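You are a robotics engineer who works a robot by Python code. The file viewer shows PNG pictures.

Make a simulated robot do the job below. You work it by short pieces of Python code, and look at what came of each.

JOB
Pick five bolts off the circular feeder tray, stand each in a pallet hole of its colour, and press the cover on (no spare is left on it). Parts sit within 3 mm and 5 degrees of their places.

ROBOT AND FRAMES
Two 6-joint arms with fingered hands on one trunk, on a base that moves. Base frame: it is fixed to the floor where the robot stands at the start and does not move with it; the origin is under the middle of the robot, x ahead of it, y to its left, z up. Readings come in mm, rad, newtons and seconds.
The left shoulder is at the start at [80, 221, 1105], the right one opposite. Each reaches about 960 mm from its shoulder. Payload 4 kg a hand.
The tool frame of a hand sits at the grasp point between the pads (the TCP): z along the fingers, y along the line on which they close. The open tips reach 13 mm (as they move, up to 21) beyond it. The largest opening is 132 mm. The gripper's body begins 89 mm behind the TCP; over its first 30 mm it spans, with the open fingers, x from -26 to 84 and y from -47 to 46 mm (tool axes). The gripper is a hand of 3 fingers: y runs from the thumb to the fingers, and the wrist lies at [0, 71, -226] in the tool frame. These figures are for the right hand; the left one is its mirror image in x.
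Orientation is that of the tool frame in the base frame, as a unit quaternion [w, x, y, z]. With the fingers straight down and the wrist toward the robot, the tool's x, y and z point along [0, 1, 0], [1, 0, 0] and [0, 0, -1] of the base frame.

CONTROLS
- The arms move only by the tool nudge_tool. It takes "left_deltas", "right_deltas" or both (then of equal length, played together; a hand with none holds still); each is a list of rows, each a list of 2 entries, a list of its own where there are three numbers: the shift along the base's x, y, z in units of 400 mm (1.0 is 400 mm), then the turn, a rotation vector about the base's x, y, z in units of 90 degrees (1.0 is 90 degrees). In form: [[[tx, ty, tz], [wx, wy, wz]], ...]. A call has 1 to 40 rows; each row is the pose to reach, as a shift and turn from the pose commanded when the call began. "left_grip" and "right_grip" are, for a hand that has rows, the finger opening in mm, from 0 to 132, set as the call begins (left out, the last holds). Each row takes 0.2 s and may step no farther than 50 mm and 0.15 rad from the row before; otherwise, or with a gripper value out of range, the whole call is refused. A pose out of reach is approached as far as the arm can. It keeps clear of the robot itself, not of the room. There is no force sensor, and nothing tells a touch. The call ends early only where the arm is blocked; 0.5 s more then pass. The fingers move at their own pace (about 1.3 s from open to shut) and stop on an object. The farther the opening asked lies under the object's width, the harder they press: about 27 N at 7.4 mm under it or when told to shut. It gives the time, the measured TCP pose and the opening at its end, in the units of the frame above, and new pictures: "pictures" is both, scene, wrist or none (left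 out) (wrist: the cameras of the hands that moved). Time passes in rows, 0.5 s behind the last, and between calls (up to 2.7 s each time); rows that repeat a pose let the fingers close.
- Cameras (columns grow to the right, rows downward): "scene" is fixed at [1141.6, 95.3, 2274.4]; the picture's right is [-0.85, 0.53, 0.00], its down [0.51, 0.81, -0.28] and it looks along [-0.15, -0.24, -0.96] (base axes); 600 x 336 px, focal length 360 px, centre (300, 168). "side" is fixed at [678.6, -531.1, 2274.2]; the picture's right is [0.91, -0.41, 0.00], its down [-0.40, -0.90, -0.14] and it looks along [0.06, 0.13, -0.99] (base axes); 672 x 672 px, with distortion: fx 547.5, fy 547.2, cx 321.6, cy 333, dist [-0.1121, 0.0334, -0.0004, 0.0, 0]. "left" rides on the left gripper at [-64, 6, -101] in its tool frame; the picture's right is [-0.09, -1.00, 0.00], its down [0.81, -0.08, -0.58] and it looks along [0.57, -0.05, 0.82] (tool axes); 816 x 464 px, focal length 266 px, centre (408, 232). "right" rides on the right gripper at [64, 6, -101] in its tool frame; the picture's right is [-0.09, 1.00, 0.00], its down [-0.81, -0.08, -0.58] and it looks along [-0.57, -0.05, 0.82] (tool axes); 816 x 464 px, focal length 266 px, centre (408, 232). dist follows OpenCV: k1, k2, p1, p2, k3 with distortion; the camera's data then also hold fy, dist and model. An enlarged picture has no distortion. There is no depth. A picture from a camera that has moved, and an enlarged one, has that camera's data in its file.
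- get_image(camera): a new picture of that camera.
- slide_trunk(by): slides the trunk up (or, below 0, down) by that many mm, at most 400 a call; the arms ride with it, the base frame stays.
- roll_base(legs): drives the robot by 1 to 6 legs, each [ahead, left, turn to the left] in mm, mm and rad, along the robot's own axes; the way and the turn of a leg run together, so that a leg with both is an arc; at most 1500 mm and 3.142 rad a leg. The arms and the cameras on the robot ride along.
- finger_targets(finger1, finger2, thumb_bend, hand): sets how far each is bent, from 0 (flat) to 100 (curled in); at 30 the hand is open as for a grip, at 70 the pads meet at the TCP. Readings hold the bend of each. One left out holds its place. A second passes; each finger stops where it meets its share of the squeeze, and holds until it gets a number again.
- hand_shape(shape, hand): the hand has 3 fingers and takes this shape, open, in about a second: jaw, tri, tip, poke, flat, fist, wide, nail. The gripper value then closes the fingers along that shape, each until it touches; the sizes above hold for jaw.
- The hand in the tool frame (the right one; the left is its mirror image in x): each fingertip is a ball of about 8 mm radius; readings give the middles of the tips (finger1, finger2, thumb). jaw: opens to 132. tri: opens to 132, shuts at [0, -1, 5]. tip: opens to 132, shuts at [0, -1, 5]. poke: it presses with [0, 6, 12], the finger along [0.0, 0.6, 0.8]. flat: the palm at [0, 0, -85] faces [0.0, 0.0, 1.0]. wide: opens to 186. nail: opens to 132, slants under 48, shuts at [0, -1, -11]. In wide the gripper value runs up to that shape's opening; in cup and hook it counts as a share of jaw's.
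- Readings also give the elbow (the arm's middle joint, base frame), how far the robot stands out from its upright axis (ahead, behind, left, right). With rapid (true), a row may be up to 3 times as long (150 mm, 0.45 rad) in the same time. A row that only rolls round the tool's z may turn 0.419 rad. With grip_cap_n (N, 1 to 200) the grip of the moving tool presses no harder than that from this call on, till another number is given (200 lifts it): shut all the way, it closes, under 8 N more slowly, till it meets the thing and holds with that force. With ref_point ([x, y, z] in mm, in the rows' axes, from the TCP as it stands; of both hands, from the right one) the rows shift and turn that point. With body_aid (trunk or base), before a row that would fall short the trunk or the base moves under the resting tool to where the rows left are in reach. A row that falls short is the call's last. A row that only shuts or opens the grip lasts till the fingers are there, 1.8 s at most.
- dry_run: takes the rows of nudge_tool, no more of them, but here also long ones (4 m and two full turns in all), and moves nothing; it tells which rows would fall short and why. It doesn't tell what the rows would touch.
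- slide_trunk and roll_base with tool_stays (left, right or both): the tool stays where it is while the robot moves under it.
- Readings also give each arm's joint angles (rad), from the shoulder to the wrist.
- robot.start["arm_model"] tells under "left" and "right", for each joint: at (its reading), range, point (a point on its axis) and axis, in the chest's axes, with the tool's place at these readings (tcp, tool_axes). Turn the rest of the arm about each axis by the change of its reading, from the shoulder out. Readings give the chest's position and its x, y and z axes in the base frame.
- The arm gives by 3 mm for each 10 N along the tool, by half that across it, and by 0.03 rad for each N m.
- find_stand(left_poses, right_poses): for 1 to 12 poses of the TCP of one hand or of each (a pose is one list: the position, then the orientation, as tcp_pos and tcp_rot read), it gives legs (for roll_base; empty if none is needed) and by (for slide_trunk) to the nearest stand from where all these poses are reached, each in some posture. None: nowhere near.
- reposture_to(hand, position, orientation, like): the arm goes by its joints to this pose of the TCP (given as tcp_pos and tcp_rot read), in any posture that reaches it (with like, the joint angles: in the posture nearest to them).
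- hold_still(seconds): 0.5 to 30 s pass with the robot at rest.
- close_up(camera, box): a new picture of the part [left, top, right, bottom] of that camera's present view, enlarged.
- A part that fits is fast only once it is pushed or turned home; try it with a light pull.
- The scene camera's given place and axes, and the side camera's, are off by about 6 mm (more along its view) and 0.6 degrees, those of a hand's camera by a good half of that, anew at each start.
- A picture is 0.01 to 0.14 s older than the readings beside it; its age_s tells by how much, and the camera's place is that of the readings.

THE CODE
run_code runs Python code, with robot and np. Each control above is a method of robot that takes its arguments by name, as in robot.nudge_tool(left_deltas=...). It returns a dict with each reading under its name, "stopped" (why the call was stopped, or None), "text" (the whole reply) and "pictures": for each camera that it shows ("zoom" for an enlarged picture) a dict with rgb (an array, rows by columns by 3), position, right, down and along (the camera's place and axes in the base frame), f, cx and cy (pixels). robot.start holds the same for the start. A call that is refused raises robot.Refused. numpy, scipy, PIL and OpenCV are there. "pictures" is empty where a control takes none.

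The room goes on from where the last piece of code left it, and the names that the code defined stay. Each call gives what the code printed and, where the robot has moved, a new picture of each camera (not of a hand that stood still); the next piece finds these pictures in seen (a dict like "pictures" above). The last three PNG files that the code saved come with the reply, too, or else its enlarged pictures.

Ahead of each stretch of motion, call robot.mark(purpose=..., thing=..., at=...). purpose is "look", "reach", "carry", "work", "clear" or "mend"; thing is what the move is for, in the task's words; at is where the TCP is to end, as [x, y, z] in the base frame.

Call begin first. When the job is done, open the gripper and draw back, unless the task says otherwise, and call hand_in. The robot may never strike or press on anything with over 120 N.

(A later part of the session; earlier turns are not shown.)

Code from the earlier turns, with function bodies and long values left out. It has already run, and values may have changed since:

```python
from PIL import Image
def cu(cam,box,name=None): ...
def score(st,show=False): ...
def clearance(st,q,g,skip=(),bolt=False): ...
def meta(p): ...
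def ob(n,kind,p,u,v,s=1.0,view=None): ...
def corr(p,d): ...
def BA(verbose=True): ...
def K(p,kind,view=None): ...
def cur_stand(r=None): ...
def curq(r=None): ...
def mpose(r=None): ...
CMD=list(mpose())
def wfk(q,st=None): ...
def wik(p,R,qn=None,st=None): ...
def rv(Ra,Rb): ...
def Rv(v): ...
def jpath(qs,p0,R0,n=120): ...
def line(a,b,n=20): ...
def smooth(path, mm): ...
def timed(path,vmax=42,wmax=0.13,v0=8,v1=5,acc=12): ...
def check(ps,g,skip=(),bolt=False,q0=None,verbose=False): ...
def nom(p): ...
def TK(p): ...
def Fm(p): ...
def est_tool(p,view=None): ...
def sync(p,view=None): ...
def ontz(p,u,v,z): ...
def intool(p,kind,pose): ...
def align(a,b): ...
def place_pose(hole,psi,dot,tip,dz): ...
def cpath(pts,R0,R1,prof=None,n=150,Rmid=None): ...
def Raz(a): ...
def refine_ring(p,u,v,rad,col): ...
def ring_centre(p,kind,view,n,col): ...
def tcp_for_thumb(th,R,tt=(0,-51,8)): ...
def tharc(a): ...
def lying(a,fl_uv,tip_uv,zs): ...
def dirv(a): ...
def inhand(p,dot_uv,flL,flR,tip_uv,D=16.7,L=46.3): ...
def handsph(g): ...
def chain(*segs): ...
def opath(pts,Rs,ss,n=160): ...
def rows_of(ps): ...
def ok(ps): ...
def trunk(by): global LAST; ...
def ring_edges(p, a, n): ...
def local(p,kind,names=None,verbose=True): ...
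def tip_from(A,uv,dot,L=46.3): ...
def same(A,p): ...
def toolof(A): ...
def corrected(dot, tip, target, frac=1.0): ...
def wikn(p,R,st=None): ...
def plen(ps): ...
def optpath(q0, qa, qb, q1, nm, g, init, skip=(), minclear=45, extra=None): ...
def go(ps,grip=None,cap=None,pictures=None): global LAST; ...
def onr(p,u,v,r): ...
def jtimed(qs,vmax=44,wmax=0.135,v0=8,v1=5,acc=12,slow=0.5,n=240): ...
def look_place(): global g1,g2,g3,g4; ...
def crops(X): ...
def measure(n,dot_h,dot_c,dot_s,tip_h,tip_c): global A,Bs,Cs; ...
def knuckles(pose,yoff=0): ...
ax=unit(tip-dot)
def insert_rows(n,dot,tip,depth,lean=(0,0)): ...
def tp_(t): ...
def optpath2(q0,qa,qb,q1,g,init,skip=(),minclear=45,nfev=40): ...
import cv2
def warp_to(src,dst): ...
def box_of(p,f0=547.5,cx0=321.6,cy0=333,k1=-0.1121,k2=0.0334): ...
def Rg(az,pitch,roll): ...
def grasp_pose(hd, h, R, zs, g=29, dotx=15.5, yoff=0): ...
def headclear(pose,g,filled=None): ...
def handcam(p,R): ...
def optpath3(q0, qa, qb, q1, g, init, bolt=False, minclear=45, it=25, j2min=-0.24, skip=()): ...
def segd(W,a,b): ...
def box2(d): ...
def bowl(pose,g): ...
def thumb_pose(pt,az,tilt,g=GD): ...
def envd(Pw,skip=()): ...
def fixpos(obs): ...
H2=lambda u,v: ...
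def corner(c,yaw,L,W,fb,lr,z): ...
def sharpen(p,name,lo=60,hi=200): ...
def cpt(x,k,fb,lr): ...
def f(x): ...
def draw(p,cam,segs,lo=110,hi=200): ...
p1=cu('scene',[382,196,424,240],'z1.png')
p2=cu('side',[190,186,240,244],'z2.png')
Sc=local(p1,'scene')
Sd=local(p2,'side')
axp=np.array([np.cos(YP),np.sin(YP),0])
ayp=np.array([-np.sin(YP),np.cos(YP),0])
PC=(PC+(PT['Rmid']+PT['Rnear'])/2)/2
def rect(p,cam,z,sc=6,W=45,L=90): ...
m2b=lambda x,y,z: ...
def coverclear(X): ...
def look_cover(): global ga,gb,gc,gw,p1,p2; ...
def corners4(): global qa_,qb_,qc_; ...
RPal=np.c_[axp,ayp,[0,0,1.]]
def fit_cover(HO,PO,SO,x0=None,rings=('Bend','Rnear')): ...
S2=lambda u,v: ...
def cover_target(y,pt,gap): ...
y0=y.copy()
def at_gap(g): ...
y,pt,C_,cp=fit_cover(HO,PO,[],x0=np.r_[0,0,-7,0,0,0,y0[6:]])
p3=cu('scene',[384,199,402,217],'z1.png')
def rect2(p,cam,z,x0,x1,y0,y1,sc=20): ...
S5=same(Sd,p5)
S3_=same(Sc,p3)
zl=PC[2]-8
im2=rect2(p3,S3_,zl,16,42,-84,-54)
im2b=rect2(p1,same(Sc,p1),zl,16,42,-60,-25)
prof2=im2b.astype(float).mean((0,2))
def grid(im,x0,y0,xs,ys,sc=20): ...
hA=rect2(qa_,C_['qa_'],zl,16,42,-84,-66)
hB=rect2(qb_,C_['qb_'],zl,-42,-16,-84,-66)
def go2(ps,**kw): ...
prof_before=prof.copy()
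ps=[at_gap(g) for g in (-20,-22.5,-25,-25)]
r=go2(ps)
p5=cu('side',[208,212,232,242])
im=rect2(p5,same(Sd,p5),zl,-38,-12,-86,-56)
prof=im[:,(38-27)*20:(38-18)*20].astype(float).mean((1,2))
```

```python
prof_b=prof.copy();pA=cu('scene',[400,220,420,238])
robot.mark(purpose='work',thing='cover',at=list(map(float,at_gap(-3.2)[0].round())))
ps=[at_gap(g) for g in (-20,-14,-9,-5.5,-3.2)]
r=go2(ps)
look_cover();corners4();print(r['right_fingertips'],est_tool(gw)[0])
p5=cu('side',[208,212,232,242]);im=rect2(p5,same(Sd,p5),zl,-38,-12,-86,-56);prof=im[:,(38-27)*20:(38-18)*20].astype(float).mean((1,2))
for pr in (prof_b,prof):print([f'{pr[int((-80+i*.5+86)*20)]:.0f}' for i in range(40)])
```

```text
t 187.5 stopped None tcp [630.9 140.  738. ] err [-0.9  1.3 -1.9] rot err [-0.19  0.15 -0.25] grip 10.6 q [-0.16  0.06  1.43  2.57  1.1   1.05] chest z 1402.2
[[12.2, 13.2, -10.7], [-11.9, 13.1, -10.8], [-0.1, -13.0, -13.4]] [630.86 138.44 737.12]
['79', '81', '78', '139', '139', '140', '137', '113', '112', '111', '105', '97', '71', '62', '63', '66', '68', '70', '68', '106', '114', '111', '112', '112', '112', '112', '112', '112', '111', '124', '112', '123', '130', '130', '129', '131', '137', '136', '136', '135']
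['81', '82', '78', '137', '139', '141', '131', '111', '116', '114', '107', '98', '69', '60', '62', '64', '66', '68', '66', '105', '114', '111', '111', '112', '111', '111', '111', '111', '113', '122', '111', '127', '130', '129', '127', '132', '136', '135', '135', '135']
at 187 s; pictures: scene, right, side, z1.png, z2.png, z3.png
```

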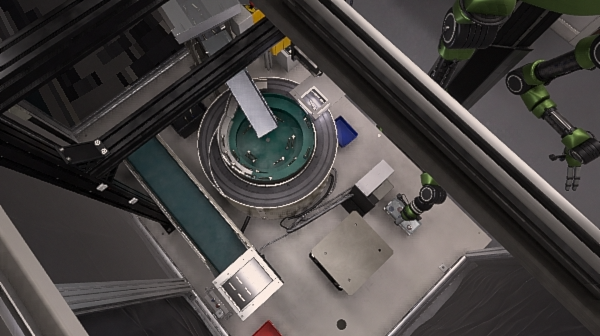

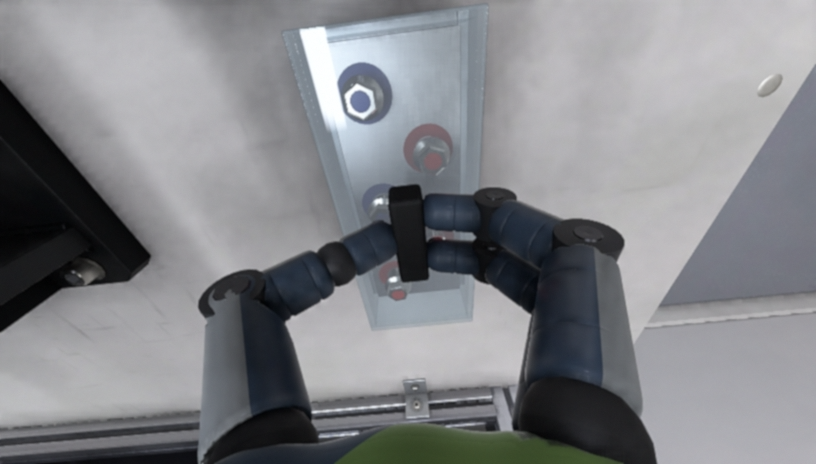

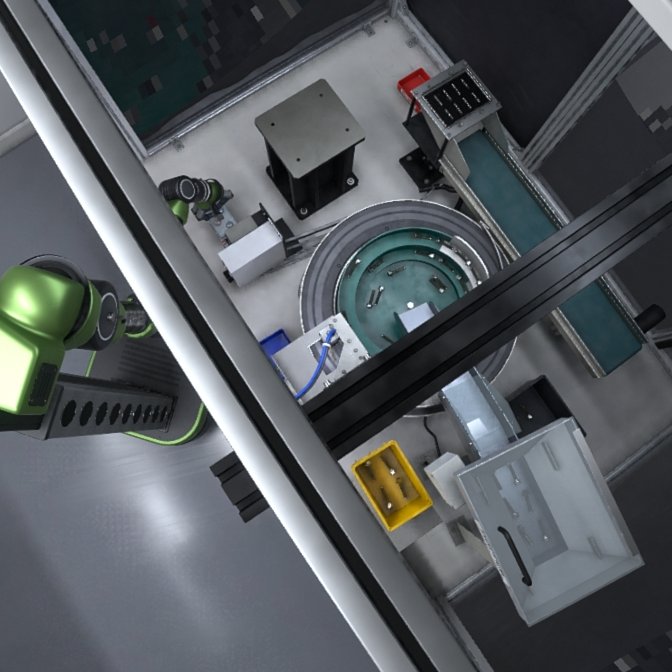

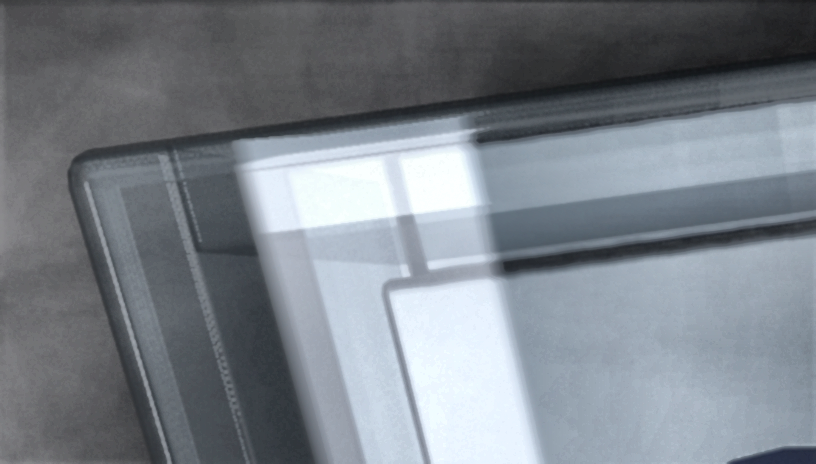

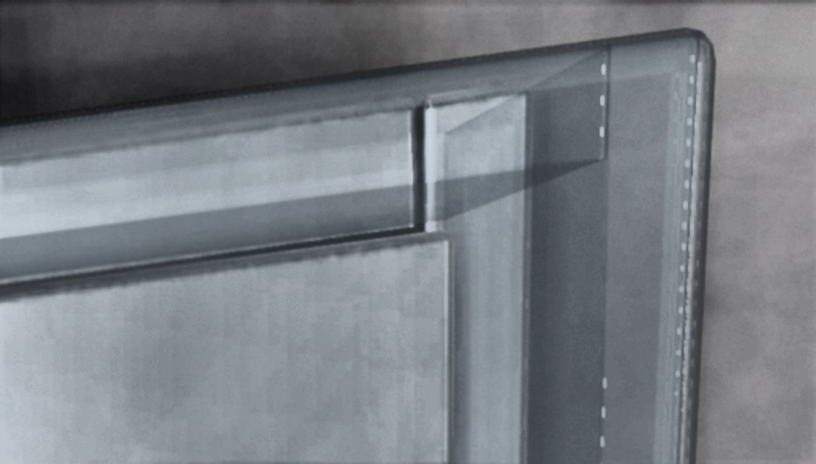

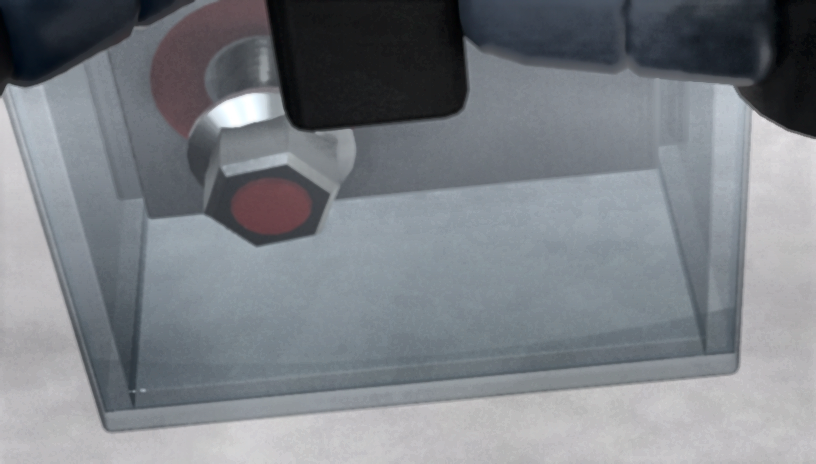

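```python
HO=[('qa_','T',1,-1,(62,154)),('qa_','i',1,-1,(198,249)),('qb_','T',-1,-1,(716,25)),('qb_','i',-1,-1,(605,159)),('qb_','I',-1,-1,(446,220)),
    ('qc_','T',1,1,(106,433)),('qc_','T',-1,1,(740,374)),('qc_','i',1,1,(131,392)),('qc_','i',-1,1,(707,338))]
PO=[('qa_',1,-1,(383,282)),('qb_',-1,-1,(451,233)),('qc_',1,1,(148,219)),('qc_',-1,1,(660,168))]
y,pt,C_,cp=fit_cover(HO,PO,[],x0=np.r_[0,0,-7,0,0,0,y0[6:]])
p0=CMD[0].copy();R0=CMD[1].copy();pe=p0+[-75,25,135]
path=cpath([p0,p0+[0,0,25],p0+[-15,5,80],pe],R0,R0)
ps=[(p0+[0,0,-1.5],R0)]*2+timed(path,vmax=36,v0=6,v1=5,acc=9)
check(ps,70,skip=('cover','handle','heads'))
if y[2]<-5.5 and ok(ps):
    robot.mark(purpose='clear',thing='cover',at=list(map(float,pe.round())))
    r=go2(ps,grip=70)
    p1=cu('scene',[382,196,424,240],'z1.png');p2=cu('side',[186,182,242,244],'z2.png')
```

```text
camera [-1.09  0.81 -0.51  4.17 -1.11  1.33] corner res [-0.1  -0.07  0.18  0.06  0.07  0.03 -0.13 -0.03] {}
cover: back, left, gap [-0.11 -0.33 -5.96] rot deg [ 0.02  0.07 -0.09] dims [154.58  64.65  31.47   2.88]
res [0.05 0.07 0.03 0.1  0.07 0.01 0.01 0.03 0.03] []
bottom inner corners [[-29.67, -74.7, -5.95], [-29.44, 74.12, -5.89], [29.45, 74.03, -5.97], [29.22, -74.79, -6.03]]
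tool [632.1  138.46 737.67] [631.85 138.69 739.9 ] [-0.44  0.23 -0.28]
rows 10 joint margin (np.float64(0.256), 5) max joint step 0.09 end q [-0.36  0.04  1.85  2.56  1.54  1.  ] {'table': (46, 'row', 1, 'sph', 36), 'grey': (30, 'row', 2, 'sph', 47), 'pallet': (12, 'row', 0, 'sph', 36), 'green': (48, 'row', 1, 'sph', 47), 'wire': (52, 'row', 1, 'sph', 47)}
every row is in reach
t 189.9 stopped None tcp [555.8 163.8 875.2] err [-1.   0.1  0.3] rot err [-0.1   0.07 -0.25] grip 70.1 q [-0.36  0.05  1.85  2.56  1.54  1.  ] chest z 1400.9
at 190 s; pictures: scene, right, side, z1.png, z2.png
```

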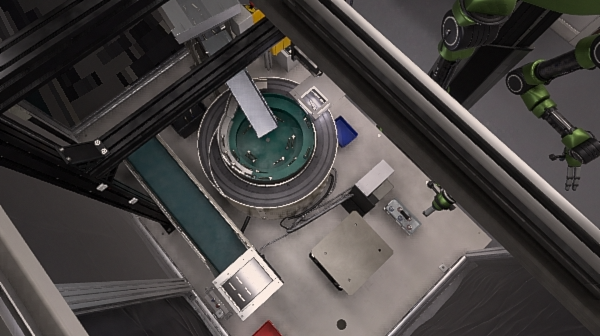

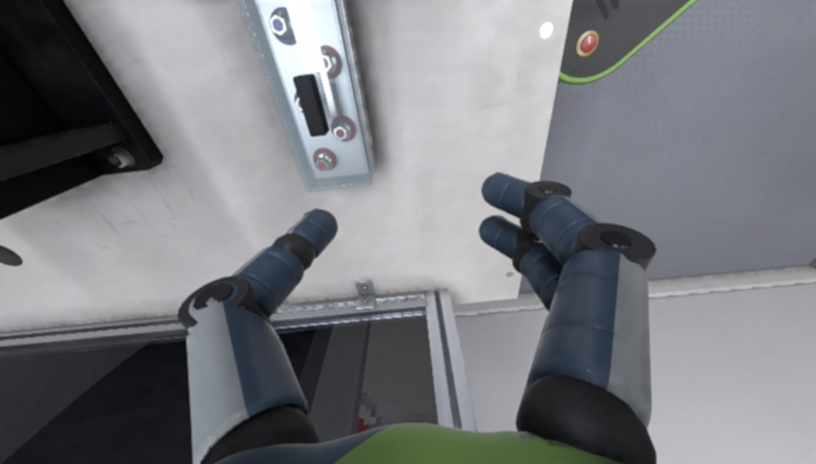

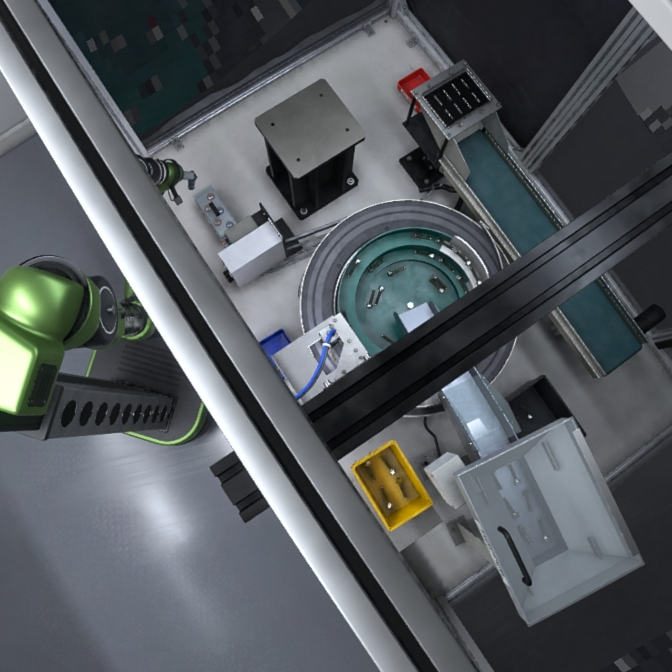

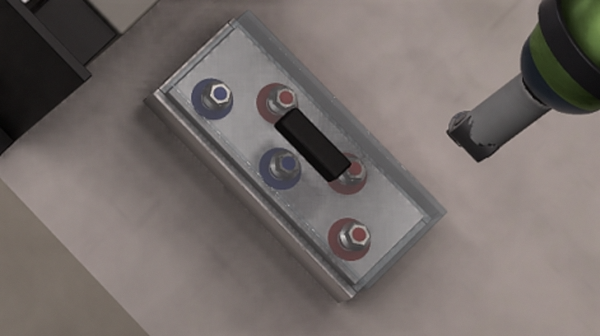

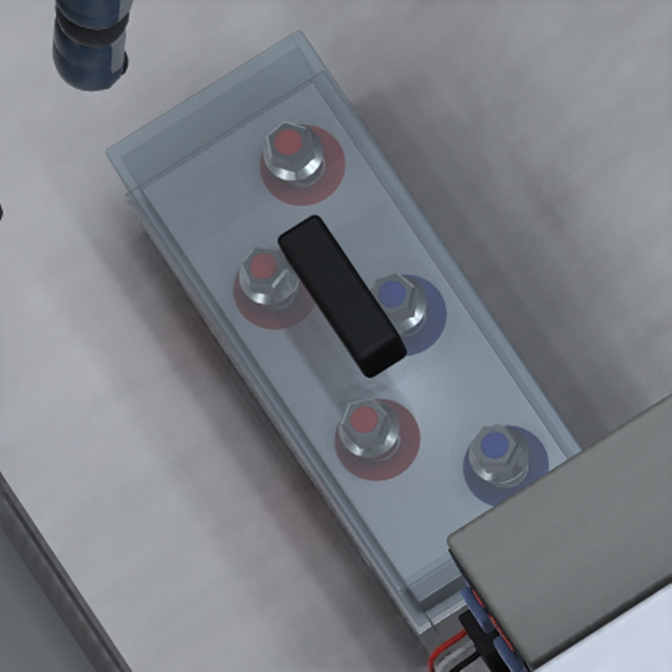

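```python
p5=cu('side',[208,212,232,242]);im=rect2(p5,same(Sd,p5),zl,-38,-12,-86,-56);prof=im[:,(38-27)*20:(38-18)*20].astype(float).mean((1,2))
for pr in (prof_b,prof):print([f'{pr[int((-80+i*.5+86)*20)]:.0f}' for i in range(40)])
rows=[]
for n in ['sb','s5']:
    e=globals()[n];nw=cu('side',box_of(e));w=warp_to(e,nw);a=np.asarray(nw['rgb']).astype(np.uint8)
    rows.append(np.clip(128+2*(cv2.GaussianBlur(a,(0,0),1).astype(int)-cv2.GaussianBlur(w,(0,0),1)),0,255).astype(np.uint8))
h=min(r_.shape[0] for r_ in rows);Image.fromarray(np.hstack([r_[:h] for r_ in rows])).save('f1.png')
a0=np.asarray(robot.start['pictures']['side']['rgb']).astype(np.uint8);a1=np.asarray(robot.get_image(camera='side')['pictures']['side']['rgb']).astype(np.uint8)
Image.fromarray(np.hstack([a0,a1])).save('f2.png')
```

```text
['79', '81', '78', '139', '139', '140', '137', '113', '112', '111', '105', '97', '71', '62', '63', '66', '68', '70', '68', '106', '114', '111', '112', '112', '112', '112', '112', '112', '111', '124', '112', '123', '130', '130', '129', '131', '137', '136', '136', '135']
['83', '85', '81', '143', '144', '145', '135', '113', '118', '116', '110', '101', '70', '60', '63', '65', '68', '69', '68', '109', '119', '115', '116', '116', '116', '116', '116', '116', '119', '127', '115', '132', '135', '134', '132', '139', '143', '142', '142', '142']
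at 190 s; pictures: f1.png, f2.png
```

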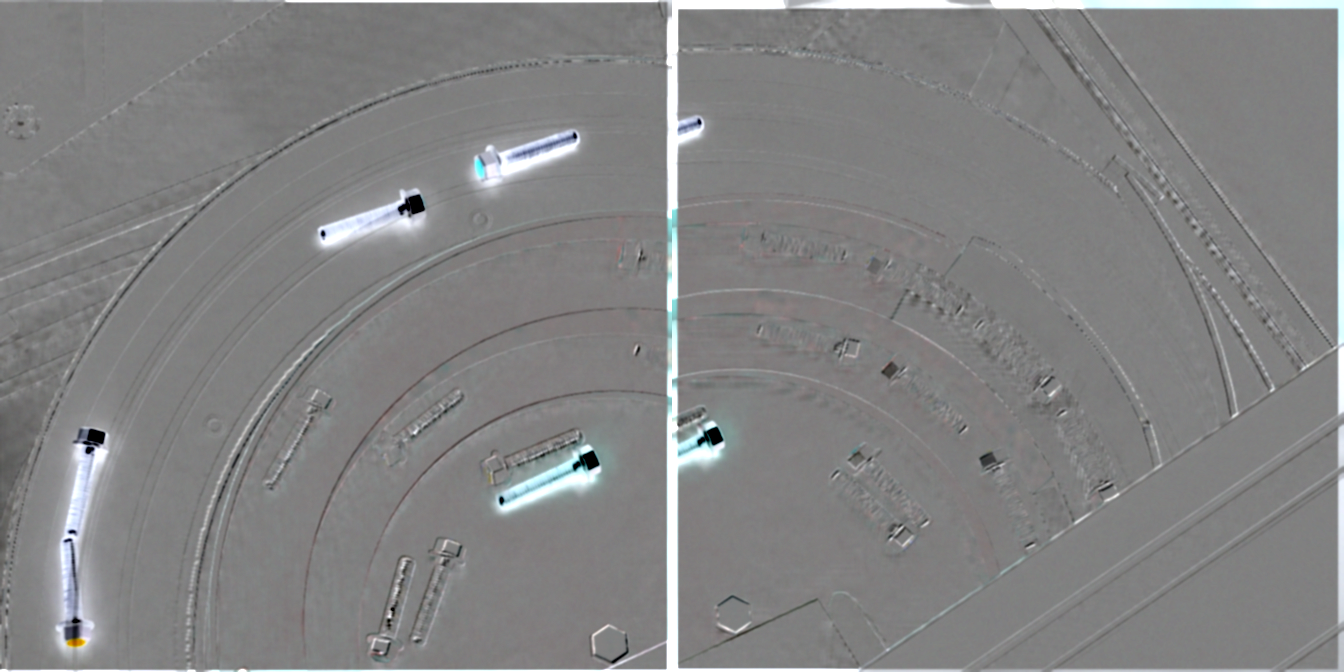

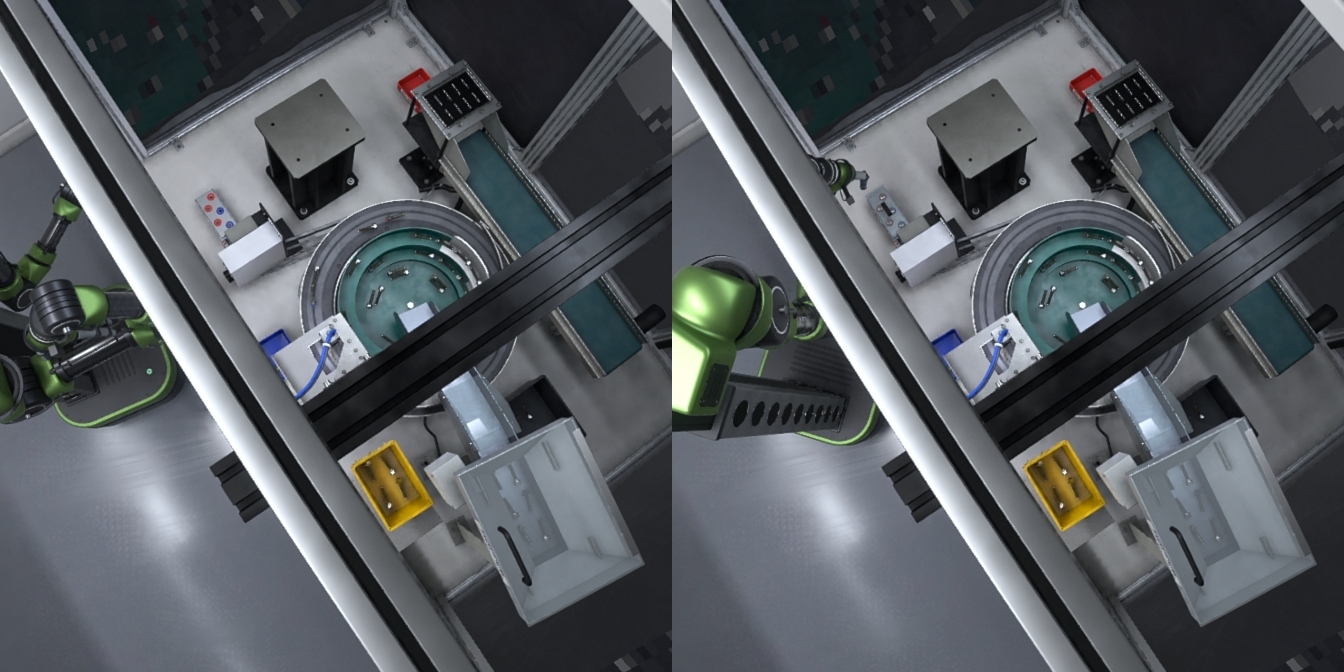

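Request:
hand_in()

```text
Handed in.
```

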